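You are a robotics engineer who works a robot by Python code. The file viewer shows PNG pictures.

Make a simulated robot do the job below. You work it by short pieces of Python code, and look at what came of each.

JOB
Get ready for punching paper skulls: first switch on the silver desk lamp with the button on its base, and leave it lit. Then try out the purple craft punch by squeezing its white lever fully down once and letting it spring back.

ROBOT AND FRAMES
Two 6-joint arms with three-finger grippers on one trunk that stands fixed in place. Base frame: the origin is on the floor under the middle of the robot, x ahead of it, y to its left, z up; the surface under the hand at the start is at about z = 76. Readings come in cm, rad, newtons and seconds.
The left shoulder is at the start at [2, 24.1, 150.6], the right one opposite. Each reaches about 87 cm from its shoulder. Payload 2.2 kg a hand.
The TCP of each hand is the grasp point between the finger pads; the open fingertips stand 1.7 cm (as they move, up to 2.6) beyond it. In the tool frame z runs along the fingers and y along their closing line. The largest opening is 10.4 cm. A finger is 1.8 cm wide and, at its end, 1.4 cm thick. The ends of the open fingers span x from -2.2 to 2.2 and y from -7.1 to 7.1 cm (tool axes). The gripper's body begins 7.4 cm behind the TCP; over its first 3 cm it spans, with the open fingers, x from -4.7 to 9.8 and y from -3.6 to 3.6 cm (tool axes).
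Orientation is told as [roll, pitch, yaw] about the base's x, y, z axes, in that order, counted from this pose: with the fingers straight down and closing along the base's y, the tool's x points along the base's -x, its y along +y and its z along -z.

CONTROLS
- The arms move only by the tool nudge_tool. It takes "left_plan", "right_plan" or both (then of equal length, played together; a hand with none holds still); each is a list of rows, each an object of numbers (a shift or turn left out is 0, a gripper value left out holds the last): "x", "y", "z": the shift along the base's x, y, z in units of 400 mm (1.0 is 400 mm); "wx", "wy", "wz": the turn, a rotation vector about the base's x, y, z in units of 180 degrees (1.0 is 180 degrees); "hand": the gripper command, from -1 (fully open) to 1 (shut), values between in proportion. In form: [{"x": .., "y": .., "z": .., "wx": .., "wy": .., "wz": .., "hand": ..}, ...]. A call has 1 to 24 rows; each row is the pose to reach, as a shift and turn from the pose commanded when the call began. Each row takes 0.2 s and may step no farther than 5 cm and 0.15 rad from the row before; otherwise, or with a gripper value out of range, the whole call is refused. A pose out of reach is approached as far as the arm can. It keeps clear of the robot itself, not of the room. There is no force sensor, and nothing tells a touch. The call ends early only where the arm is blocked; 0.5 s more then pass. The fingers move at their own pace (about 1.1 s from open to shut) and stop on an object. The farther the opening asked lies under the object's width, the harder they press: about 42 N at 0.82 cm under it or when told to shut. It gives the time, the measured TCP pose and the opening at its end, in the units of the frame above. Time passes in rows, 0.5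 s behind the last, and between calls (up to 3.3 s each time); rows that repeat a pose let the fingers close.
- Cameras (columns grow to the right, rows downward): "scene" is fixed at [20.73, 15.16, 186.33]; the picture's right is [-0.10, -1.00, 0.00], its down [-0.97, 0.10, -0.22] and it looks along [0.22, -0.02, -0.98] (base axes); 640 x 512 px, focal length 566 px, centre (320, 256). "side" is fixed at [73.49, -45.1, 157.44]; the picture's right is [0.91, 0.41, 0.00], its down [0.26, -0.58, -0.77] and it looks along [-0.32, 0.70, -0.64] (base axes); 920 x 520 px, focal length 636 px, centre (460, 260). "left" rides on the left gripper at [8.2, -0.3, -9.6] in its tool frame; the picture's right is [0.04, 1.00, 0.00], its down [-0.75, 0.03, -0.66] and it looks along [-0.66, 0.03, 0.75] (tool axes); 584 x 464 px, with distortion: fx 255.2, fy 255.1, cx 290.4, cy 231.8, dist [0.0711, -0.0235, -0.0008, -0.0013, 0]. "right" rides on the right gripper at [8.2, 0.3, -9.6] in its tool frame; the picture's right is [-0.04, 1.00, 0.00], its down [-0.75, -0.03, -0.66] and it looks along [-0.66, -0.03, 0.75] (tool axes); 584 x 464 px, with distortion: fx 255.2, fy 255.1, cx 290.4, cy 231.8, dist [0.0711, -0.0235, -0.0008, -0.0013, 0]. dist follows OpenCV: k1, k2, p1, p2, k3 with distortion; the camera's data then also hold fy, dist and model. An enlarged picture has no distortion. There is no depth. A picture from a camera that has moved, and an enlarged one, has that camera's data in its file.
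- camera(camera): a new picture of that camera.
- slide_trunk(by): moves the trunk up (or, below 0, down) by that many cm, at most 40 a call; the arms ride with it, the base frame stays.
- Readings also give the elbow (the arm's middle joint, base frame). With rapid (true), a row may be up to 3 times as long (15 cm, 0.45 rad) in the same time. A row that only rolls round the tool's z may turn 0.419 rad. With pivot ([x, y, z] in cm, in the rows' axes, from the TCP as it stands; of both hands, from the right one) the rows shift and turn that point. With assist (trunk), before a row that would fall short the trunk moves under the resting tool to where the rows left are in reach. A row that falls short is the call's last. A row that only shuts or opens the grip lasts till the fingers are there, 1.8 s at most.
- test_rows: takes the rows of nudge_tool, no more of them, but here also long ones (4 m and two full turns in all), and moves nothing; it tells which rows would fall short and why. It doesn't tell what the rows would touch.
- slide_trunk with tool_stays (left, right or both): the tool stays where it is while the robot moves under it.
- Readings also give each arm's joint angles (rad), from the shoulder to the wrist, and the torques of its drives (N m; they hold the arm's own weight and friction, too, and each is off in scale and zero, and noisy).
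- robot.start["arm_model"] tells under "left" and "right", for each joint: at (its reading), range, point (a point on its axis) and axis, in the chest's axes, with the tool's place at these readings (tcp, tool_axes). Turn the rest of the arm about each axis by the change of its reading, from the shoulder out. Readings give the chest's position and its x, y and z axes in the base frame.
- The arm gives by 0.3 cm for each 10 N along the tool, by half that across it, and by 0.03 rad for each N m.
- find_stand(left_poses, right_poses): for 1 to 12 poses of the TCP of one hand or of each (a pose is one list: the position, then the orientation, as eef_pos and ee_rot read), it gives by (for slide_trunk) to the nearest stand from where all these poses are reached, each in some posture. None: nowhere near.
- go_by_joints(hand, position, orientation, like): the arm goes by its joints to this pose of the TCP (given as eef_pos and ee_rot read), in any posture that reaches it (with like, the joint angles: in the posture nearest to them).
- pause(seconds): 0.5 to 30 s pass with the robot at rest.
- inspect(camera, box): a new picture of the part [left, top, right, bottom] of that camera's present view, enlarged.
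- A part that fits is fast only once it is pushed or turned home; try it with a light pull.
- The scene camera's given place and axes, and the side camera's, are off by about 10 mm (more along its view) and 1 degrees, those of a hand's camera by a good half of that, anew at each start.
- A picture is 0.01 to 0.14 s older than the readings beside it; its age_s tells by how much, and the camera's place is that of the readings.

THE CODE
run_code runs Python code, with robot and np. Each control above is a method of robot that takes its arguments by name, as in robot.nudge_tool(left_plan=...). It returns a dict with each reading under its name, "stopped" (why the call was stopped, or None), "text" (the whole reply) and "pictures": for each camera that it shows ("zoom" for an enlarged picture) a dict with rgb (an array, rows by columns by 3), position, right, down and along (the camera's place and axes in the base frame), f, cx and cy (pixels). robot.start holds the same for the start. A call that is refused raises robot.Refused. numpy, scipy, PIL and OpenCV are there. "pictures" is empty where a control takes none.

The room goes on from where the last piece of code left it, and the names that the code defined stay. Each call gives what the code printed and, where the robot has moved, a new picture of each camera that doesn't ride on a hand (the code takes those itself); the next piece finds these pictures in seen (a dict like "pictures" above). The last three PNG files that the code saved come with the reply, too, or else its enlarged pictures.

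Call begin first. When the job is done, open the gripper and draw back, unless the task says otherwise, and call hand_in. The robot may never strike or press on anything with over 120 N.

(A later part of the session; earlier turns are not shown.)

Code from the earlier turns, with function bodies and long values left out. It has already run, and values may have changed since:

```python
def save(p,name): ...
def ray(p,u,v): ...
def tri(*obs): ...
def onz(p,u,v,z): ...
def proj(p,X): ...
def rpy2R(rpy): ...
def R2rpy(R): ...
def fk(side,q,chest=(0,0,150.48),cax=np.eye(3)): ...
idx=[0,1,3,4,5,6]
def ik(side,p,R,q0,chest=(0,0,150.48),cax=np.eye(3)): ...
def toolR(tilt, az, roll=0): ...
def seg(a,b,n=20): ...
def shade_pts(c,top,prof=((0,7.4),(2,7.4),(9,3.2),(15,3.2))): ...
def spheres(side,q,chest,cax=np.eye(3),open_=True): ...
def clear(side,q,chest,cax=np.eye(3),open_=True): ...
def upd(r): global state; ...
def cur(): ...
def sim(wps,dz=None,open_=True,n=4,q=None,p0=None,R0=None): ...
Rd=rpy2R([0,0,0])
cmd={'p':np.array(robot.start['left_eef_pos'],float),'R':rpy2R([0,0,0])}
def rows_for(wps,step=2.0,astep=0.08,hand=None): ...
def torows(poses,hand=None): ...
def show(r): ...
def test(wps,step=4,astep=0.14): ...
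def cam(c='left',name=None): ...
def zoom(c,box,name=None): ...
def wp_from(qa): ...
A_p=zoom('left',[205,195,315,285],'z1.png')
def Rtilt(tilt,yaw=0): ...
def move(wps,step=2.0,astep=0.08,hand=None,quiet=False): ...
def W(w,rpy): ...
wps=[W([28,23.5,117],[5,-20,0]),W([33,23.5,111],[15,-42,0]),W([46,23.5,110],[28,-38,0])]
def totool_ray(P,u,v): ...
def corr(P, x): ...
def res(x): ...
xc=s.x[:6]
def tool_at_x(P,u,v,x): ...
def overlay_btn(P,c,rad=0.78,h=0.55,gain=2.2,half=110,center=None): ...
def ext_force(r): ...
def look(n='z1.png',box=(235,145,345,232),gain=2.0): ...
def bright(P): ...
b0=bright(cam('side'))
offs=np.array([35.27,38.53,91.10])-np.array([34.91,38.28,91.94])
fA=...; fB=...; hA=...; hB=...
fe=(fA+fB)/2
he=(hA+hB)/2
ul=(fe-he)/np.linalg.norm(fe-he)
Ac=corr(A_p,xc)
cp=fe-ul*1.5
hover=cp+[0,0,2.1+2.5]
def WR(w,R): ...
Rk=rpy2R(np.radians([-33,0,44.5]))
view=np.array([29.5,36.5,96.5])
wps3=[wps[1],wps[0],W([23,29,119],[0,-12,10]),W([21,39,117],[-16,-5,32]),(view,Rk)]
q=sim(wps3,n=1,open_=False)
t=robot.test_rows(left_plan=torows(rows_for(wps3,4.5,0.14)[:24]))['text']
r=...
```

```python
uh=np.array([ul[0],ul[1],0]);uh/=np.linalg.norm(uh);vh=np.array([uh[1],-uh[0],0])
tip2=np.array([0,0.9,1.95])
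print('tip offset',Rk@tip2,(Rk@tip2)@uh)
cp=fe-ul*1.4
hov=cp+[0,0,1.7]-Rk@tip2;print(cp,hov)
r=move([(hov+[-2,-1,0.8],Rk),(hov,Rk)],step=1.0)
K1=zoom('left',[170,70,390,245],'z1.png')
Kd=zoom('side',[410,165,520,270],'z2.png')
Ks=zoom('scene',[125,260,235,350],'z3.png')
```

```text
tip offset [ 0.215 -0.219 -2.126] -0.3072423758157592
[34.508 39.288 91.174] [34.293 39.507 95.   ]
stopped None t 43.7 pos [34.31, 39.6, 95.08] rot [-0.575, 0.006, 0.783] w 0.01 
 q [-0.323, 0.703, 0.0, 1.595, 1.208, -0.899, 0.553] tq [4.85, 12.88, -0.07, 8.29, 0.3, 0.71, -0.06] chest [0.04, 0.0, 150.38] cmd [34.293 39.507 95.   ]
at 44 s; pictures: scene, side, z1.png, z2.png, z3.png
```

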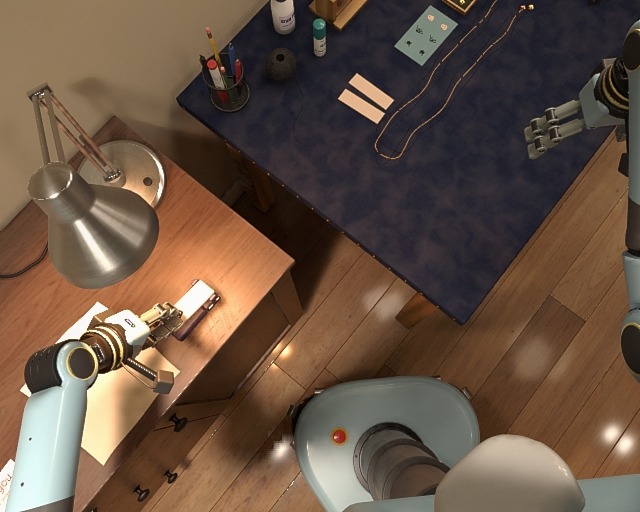

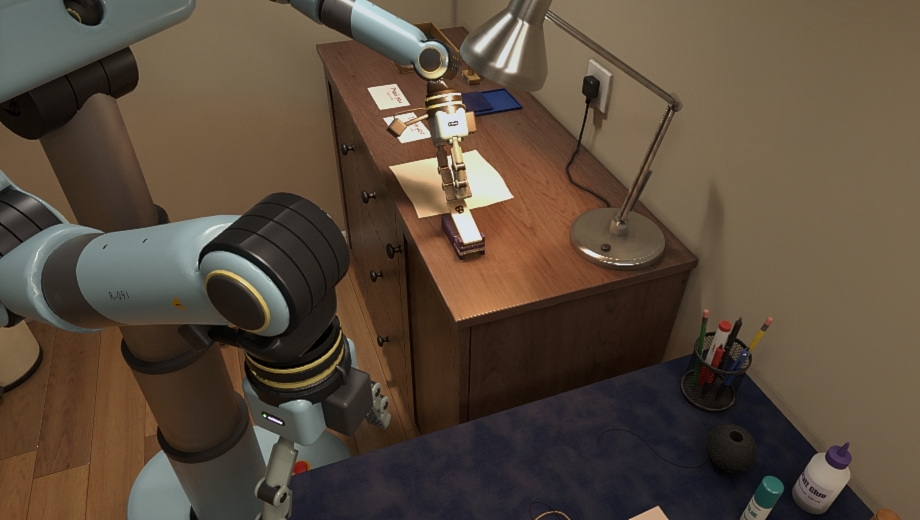

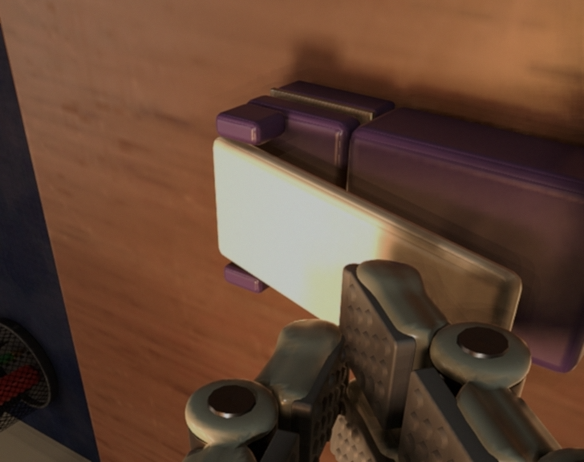

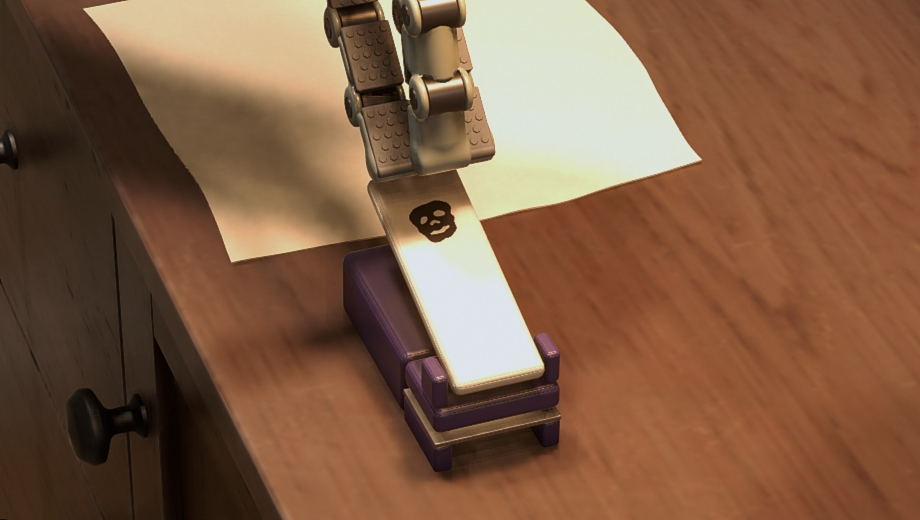

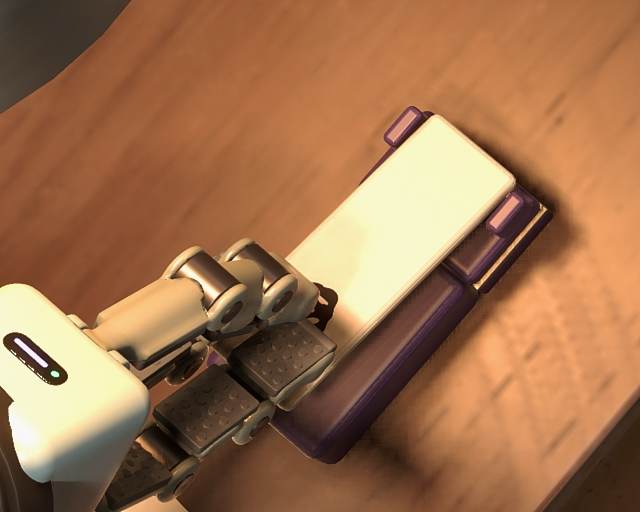

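```python
p,R=cur();Kc=corr(K1,xc)
for nm,X,seenpx in (('fB',fB,(517,277)),('hA',hA,(220,255)),('hB',hB,(217,142))): print(nm,proj(Kc,X),seenpx)
sk=np.array([35.27,38.53,91.10])
shd=np.array([433,220])-proj(Kd,sk)
for nm,a,seenpx in (('near finger tip',[2.2,0.3,2.0],(376,178)),('far finger tip',[-2.2,0.3,2.0],(495,157))): print(nm,proj(Kd,p+R@a)+shd,seenpx)
print('px per cm',proj(Kd,sk+vh)-proj(Kd,sk),proj(Kd,sk+uh)-proj(Kd,sk),proj(Kd,sk+[0,0,1])-proj(Kd,sk))
shs=np.array([436,114])-proj(Ks,hA);print('scene near finger tip',proj(Ks,p+R@[2.2,0.1,2.0])+shs,(335,347))
print('px per cm',proj(Ks,sk+vh)-proj(Ks,sk),proj(Ks,sk+uh)-proj(Ks,sk))
```

```text
fB [492.993 273.037] (517, 277)
hA [213.33  243.019] (220, 255)
hB [205.537 130.51 ] (217, 142)
near finger tip [370.351 173.743] (376, 178)
far finger tip [486.269 149.442] (495, 157)
px per cm [26.13  -5.626] [ -9.464 -15.247] [ -0.078 -22.788]
scene near finger tip [328.499 356.116] (335, 347)
px per cm [-24.58  -21.543] [-23.157  25.789]
at 44 s; pictures: none, as the robot has not moved
```

```python
def jac(r):
    t,Rt,P,A=fk('left',r['left_joint angles'],r['chest position'],r['chest axes'])
    t=t+Rt@tip2
    return np.array([np.cross(A[i],(t-P[i])/100) for i in idx])
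def load(r,tq0):
    J=jac(r);dt=(np.array(r['left_joint torques'])-tq0)[idx];w=1/np.array([.6,.6,.4,.1,.12,.1])
    return -np.linalg.lstsq(J*w[:,None],dt*w,rcond=None)[0]
b2=hov+0.3*uh-0.15*vh
r=move([(b2+[0,0,-0.6],Rk),(b2+[0,0,-1.1],Rk)],step=0.4)
tq0=np.array(r['left_joint torques']);e0=np.array(r['left_eef_pos'])-cmd['p']
def at(d): # d: depth below the expected first touch
    return b2+[0,0,-1.7-d]+uh*0.3*np.clip(d/2.5,0,1)
log=[]
def press(d):
    r=move([(at(d),Rk)],step=0.25,quiet=True)
    if r is None: return None
    lag=np.array(r['left_eef_pos'])-cmd['p']-e0;F=load(r,tq0)
    print(d,'pos',r['left_eef_pos'],'lag',lag,'F',F.round(1),'rot',r['left_ee_rot'],'w',r['left_gripper_width']);log.append((d,r['left_eef_pos'][2],F[2]))
    return F
for d in (-0.2,0.3,0.8,1.3,1.8):
    F=press(d)
    if F is None or np.linalg.norm(F)>35: break
K2=zoom('left',[170,90,410,280],'z1.png')
Kd2=zoom('side',[410,165,520,270],'z2.png')
```

```text
stopped None t 44.8 pos [33.83, 39.65, 93.93] rot [-0.575, 0.004, 0.785] w 0.01 
 q [-0.321, 0.682, 0.0, 1.562, 1.211, -0.89, 0.517] tq [6.08, 13.36, 0.41, 7.6, 0.32, 0.65, -0.02] chest [0.02, 0.0, 150.38] cmd [33.976 39.616 93.9  ]
-0.2 pos [33.78, 39.7, 93.69] lag [-0.05  0.05  0.16] F [-1.1  1.4  3.9] rot [-0.575, 0.004, 0.785] w 0.01
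0.3 pos [33.78, 39.75, 93.36] lag [-0.025  0.074  0.33 ] F [-1.9  3.1  8.1] rot [-0.577, 0.001, 0.78] w 0.01
0.8 pos [33.83, 39.75, 92.91] lag [0.067 0.031 0.38 ] F [-2.3  1.4  9. ] rot [-0.577, 0.001, 0.78] w 0.01
1.3 pos [33.83, 39.9, 92.52] lag [0.109 0.139 0.49 ] F [-3.6  5.4 15. ] rot [-0.577, -0.001, 0.78] w 0.01
1.8 pos [33.58, 39.95, 92.08] lag [-0.099  0.146  0.55 ] F [-2.2  5.4 14.4] rot [-0.577, -0.001, 0.78] w 0.01
at 49 s; pictures: scene, side, z1.png, z2.png
```

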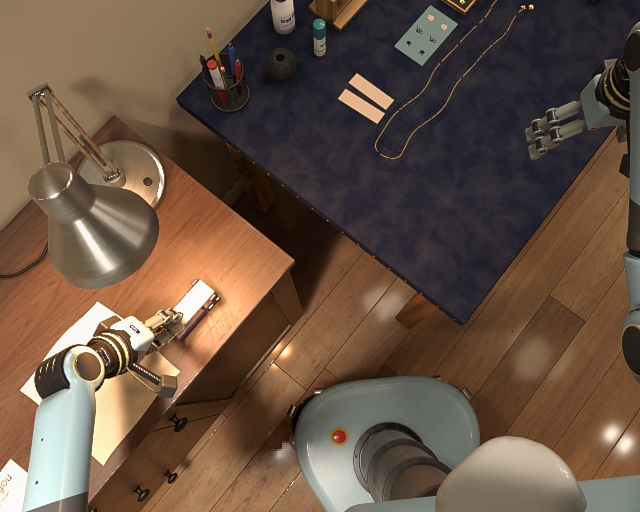

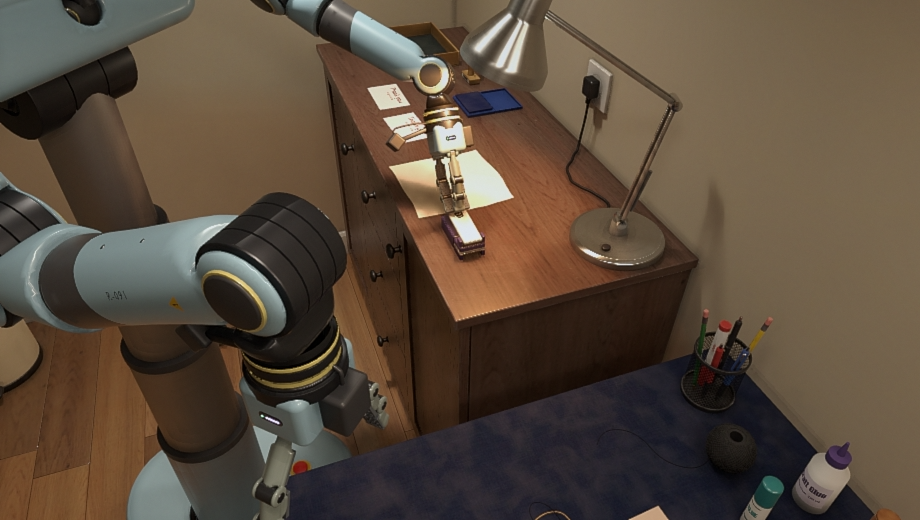

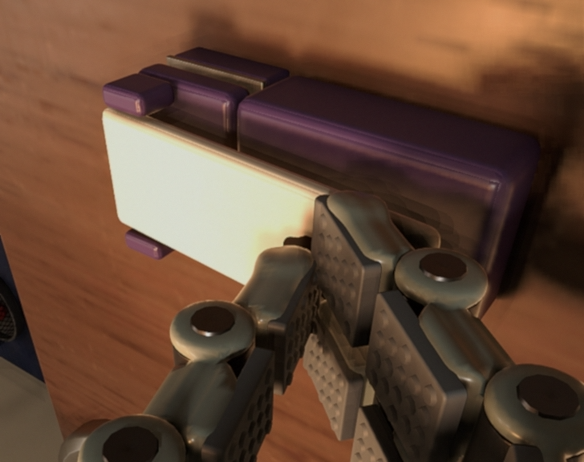

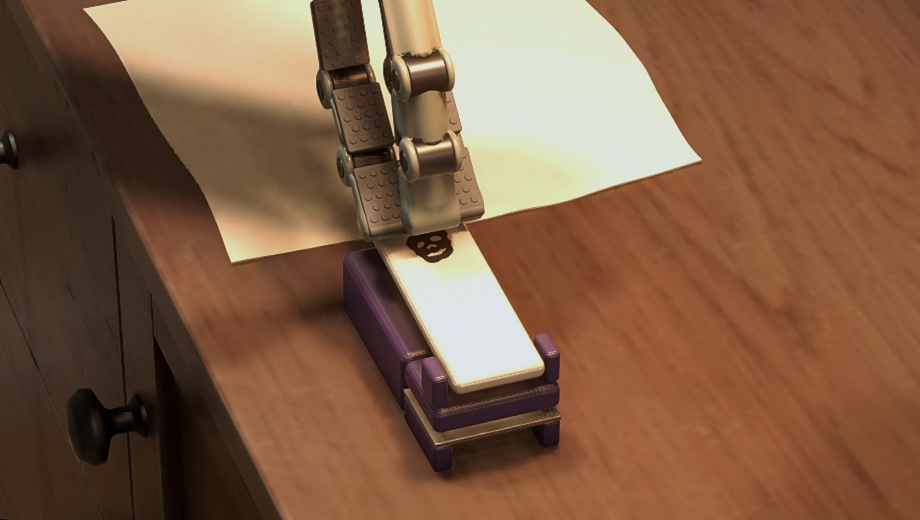

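```python
for d in (2.2,2.6,3.0,3.3,3.6,3.9,4.2):
    F=press(d)
    if F is None or np.linalg.norm(F)>38: break
K3=zoom('left',[170,90,410,280],'z1.png')
Kd3=zoom('side',[410,165,520,270],'z2.png')
```

```text
2.2 pos [33.67, 39.95, 91.91] lag [0.025 0.111 0.78 ] F [-1.9  4.8 16.3] rot [-0.577, 0.0, 0.783] w 0.01
2.6 pos [33.72, 39.88, 91.45] lag [0.1   0.016 0.72 ] F [-4.6  5.4 22. ] rot [-0.577, 0.0, 0.783] w 0.01
3.0 pos [33.71, 39.89, 91.43] lag [0.09  0.026 1.1  ] F [-6.5  7.4 31.9] rot [-0.58, -0.002, 0.781] w 0.01
3.3 pos [33.71, 39.89, 91.4] lag [0.09  0.026 1.37 ] F [-7.7  8.3 40.1] rot [-0.582, -0.004, 0.78] w 0.01
at 52 s; pictures: scene, side, z1.png, z2.png
```

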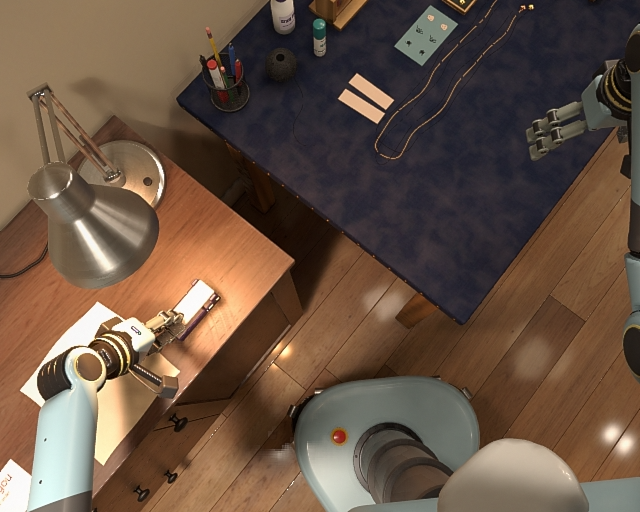

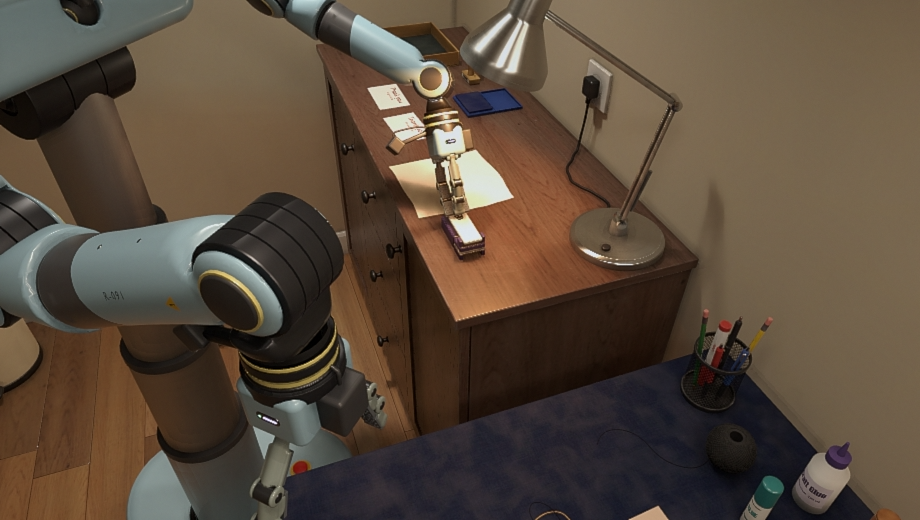

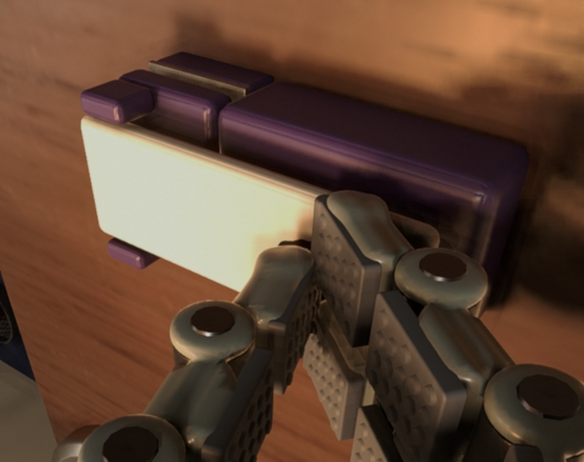

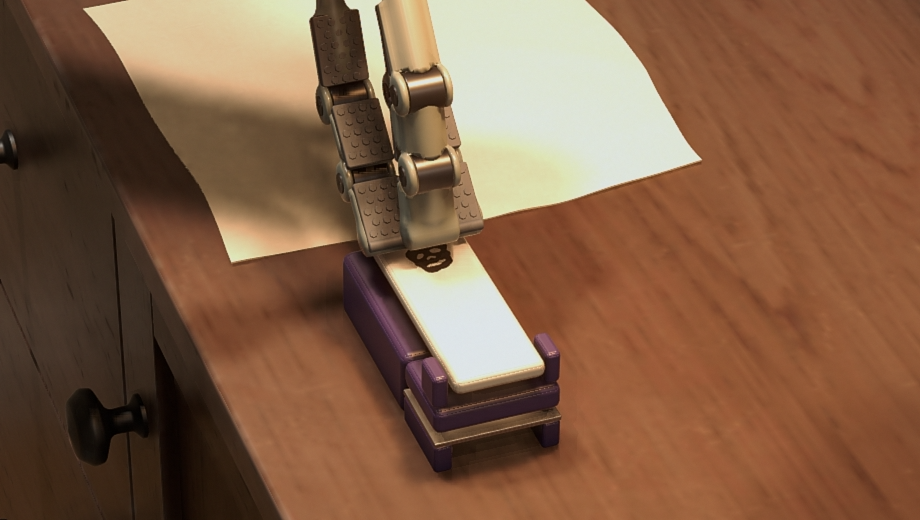

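```python
F=press(3.6)
K4=zoom('left',[190,100,330,210],'z1.png')
Kd4=zoom('side',[430,200,500,265],'z2.png')
Ks4=zoom('scene',[150,270,230,345],'z3.png')
```

```text
3.6 pos [33.6, 39.88, 91.41] lag [-0.02   0.016  1.68 ] F [-7.3  8.8 42.4] rot [-0.583, -0.004, 0.78] w 0.01
at 52 s; pictures: scene, side, z1.png, z2.png, z3.png
```

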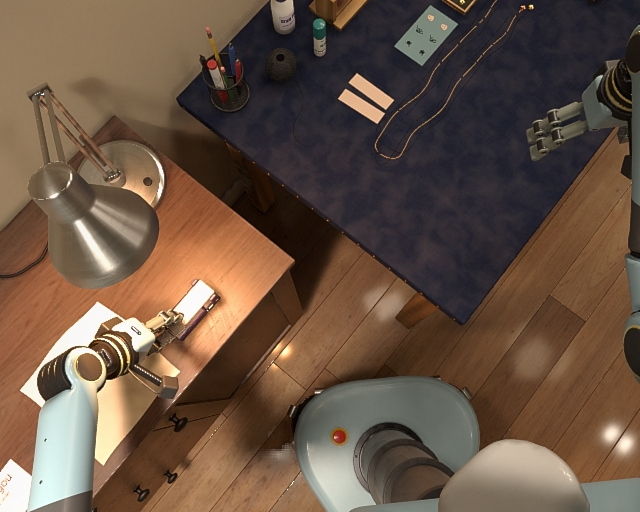

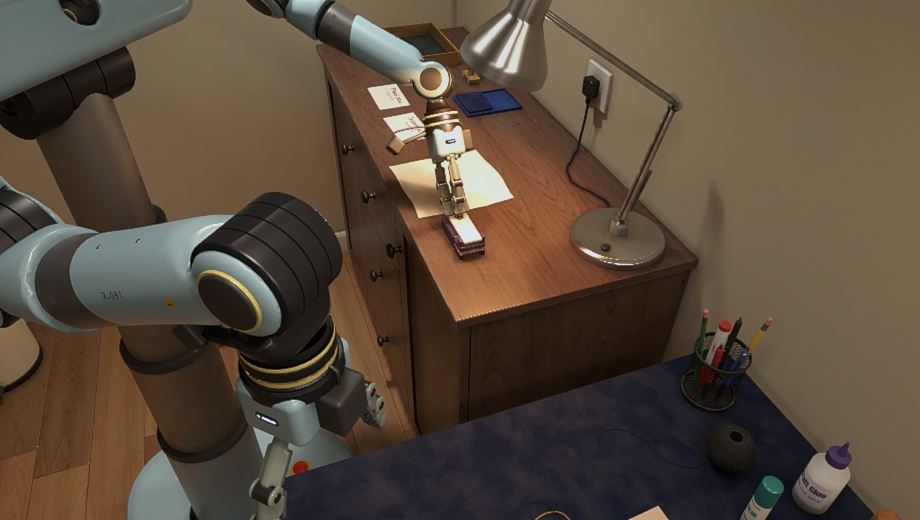

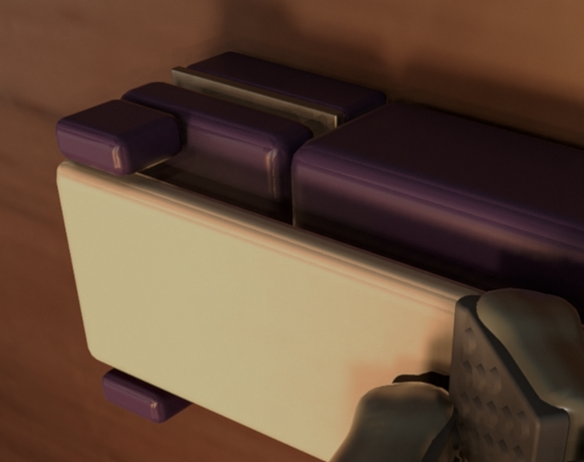

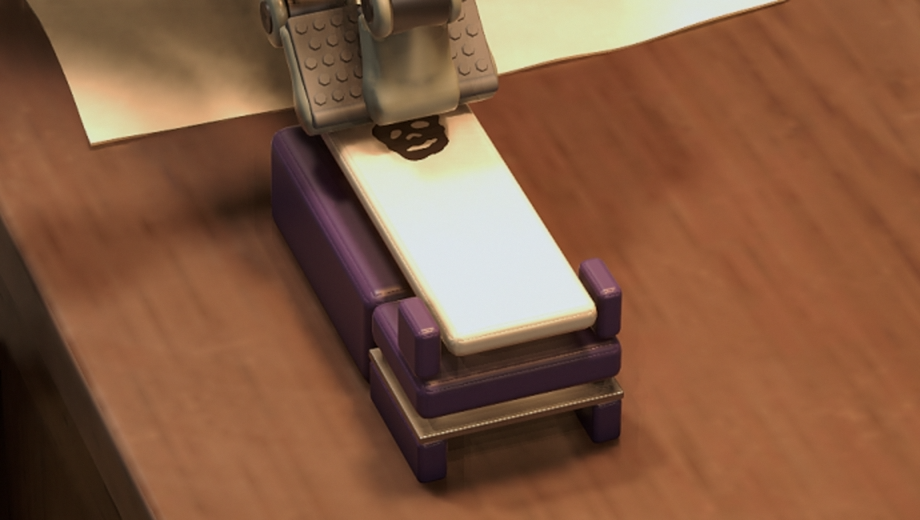

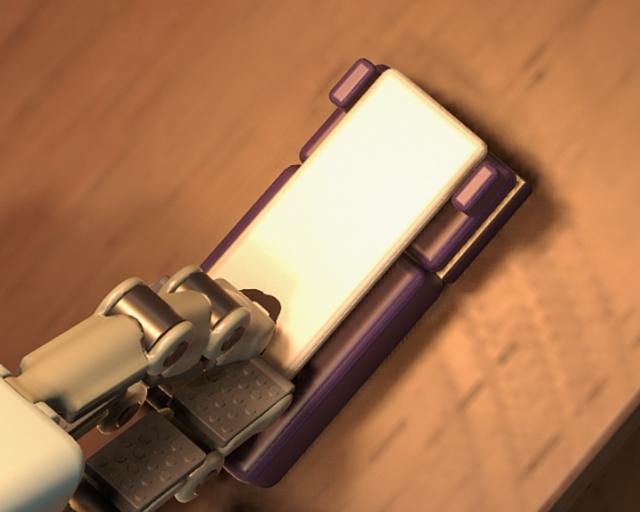

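```python
r=move([(at(2.5),Rk),(at(0),Rk),(at(-1.7),Rk)],step=0.45)
if r: r=move([(hov+[-2,-1,0.8],Rk),(view,Rk),wps3[3]],step=1.2,astep=0.07)
Kd5=zoom('side',[415,185,515,270],'z1.png')
Ks5=zoom('scene',[140,265,240,355],'z2.png')
```

```text
stopped None t 55.2 pos [33.88, 39.66, 95.26] rot [-0.574, 0.004, 0.783] w 0.01 
 q [-0.333, 0.71, 0.0, 1.6, 1.213, -0.89, 0.553] tq [4.71, 12.96, 0.69, 7.29, 0.37, 0.51, -0.09] chest [0.1, 0.02, 150.46] cmd [33.976 39.616 95.   ]
stopped None t 57.8 pos [25.48, 34.95, 96.95] rot [-0.278, -0.088, 0.563] w 0.01 
 q [-0.536, 0.663, 0.0, 1.995, 0.707, -1.122, 0.766] tq [2.45, 9.66, 0.15, 8.4, 0.06, 0.43, -0.1] chest [0.1, -0.03, 150.46] cmd [25.603 34.986 96.699]
at 58 s; pictures: scene, side, z1.png, z2.png
```

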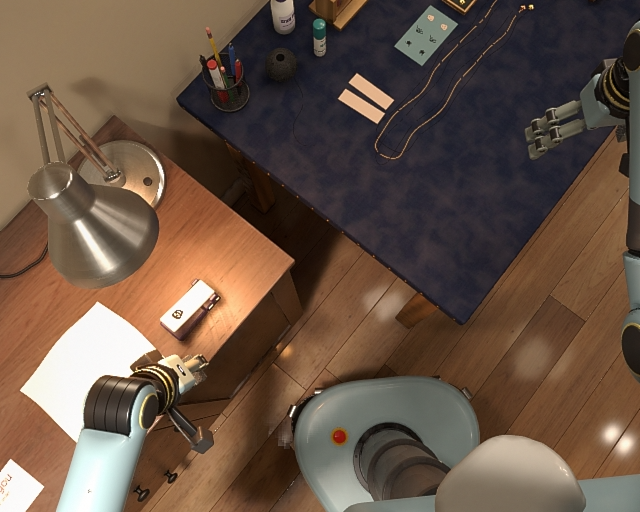

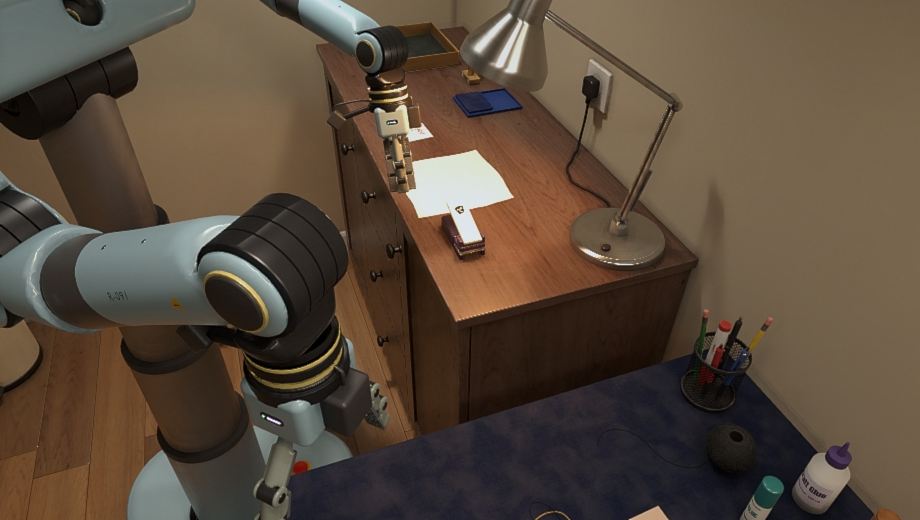

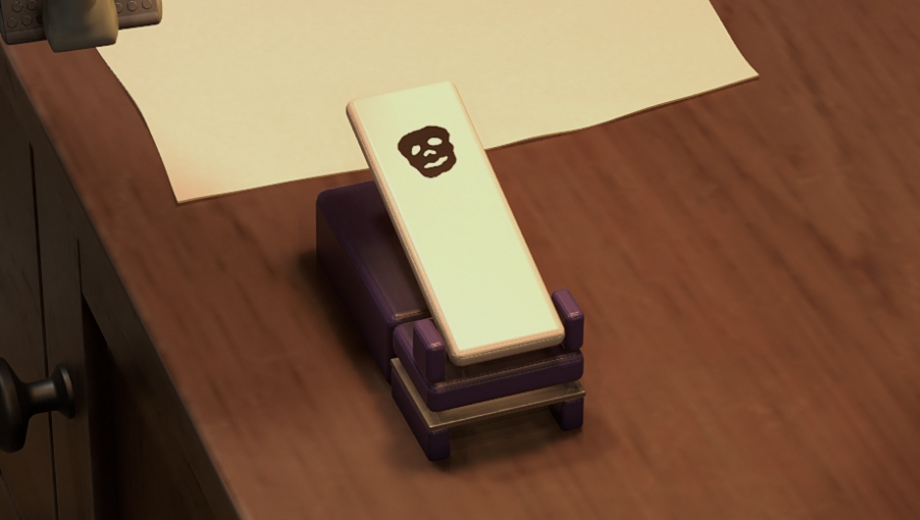

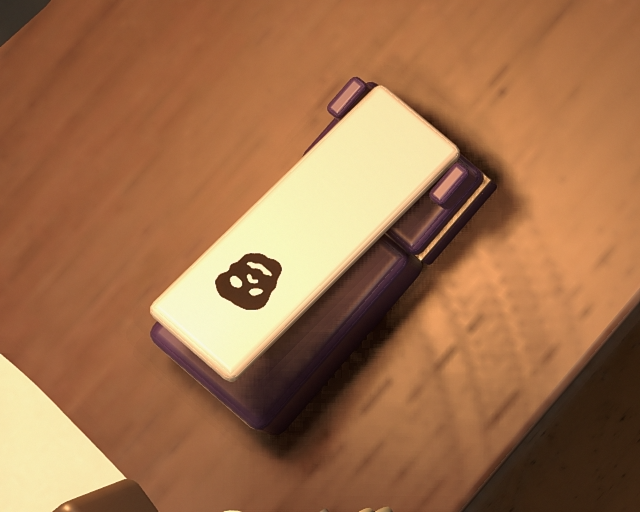

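```python
fin=[W([21,29,120],[0,-8,10]),(np.array([20.5,25,101.5]),Rd)]
q=sim(fin,n=1)
t=robot.test_rows(left_plan=torows(rows_for(fin,3,0.12)))['text'];print(t)
if 'every row' in t:
    r=move(fin,step=1.5,astep=0.07)
    r=upd(robot.nudge_tool(left_plan=[{'hand':-1.0}]));show(r)
    r=upd(robot.pause(seconds=3));print(bright(cam('side')),b0)
```

```text
[23.9 29.5 99. ] [-0.48  0.26  0.    2.17  0.19 -1.54  0.32] 0.0 elb [-11.  33. 120.] {'shade': (9.5, 'wrist'), 'lamparm': (23.1, 'wrist'), 'punch': (10.0, 'finger')}
[ 20.5  25.  101.5] [-0.48  0.06  0.    2.27  0.05 -1.79  0.04] 0.0 elb [-11.  26. 119.] {'shade': (12.4, 'wrist'), 'lamparm': (25.3, 'wrist'), 'punch': (14.9, 'finger')}
every row is in reach
stopped None t 60.9 pos [20.43, 25.06, 101.61] rot [-0.002, 0.004, 0.006] w 0.01 
 q [-0.482, 0.056, 0.0, 2.281, 0.051, -1.799, 0.044] tq [1.38, 1.28, -0.19, 10.35, -0.07, 0.17, -0.07] chest [0.12, 0.07, 150.46] cmd [ 20.5  25.  101.5]
stopped None t 62.0 pos [20.38, 24.83, 101.64] rot [0.001, 0.001, 0.007] w 10.4 
 q [-0.478, 0.054, 0.0, 2.278, 0.051, -1.799, 0.042] tq [1.46, 1.54, 0.11, 10.57, -0.12, 0.08, 0.0] chest [0.1, 0.0, 150.46] cmd [ 20.5  25.  101.5]
(np.float64(100.87358974358975), np.float64(80.83333333333333)) (np.float64(61.55188034188034), np.float64(73.56666666666666))
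at 65 s; pictures: scene, side
```

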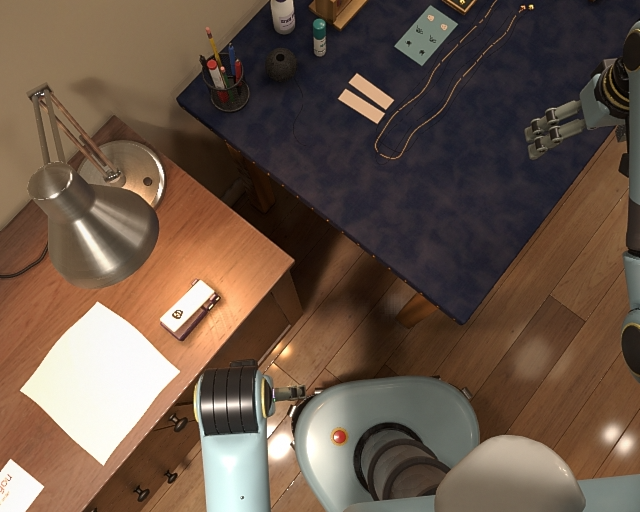

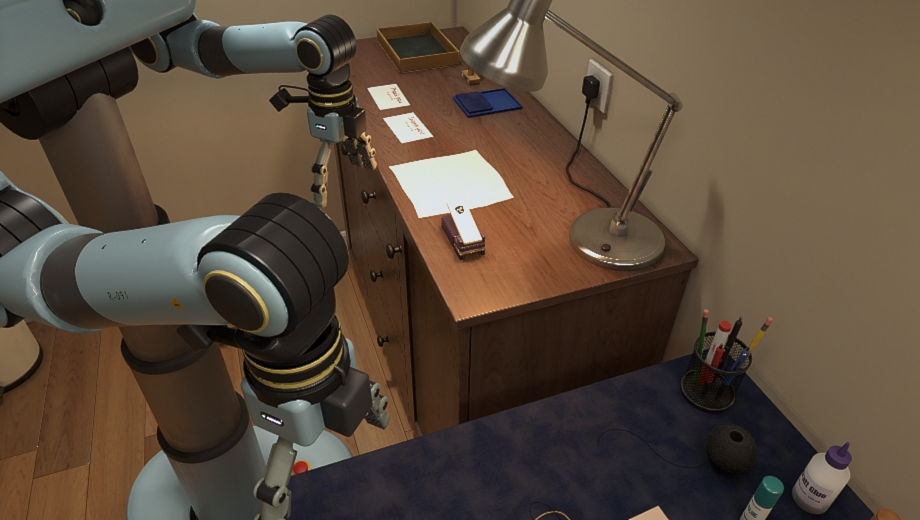

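Request:
hand_in()

```text
Handed in.
```

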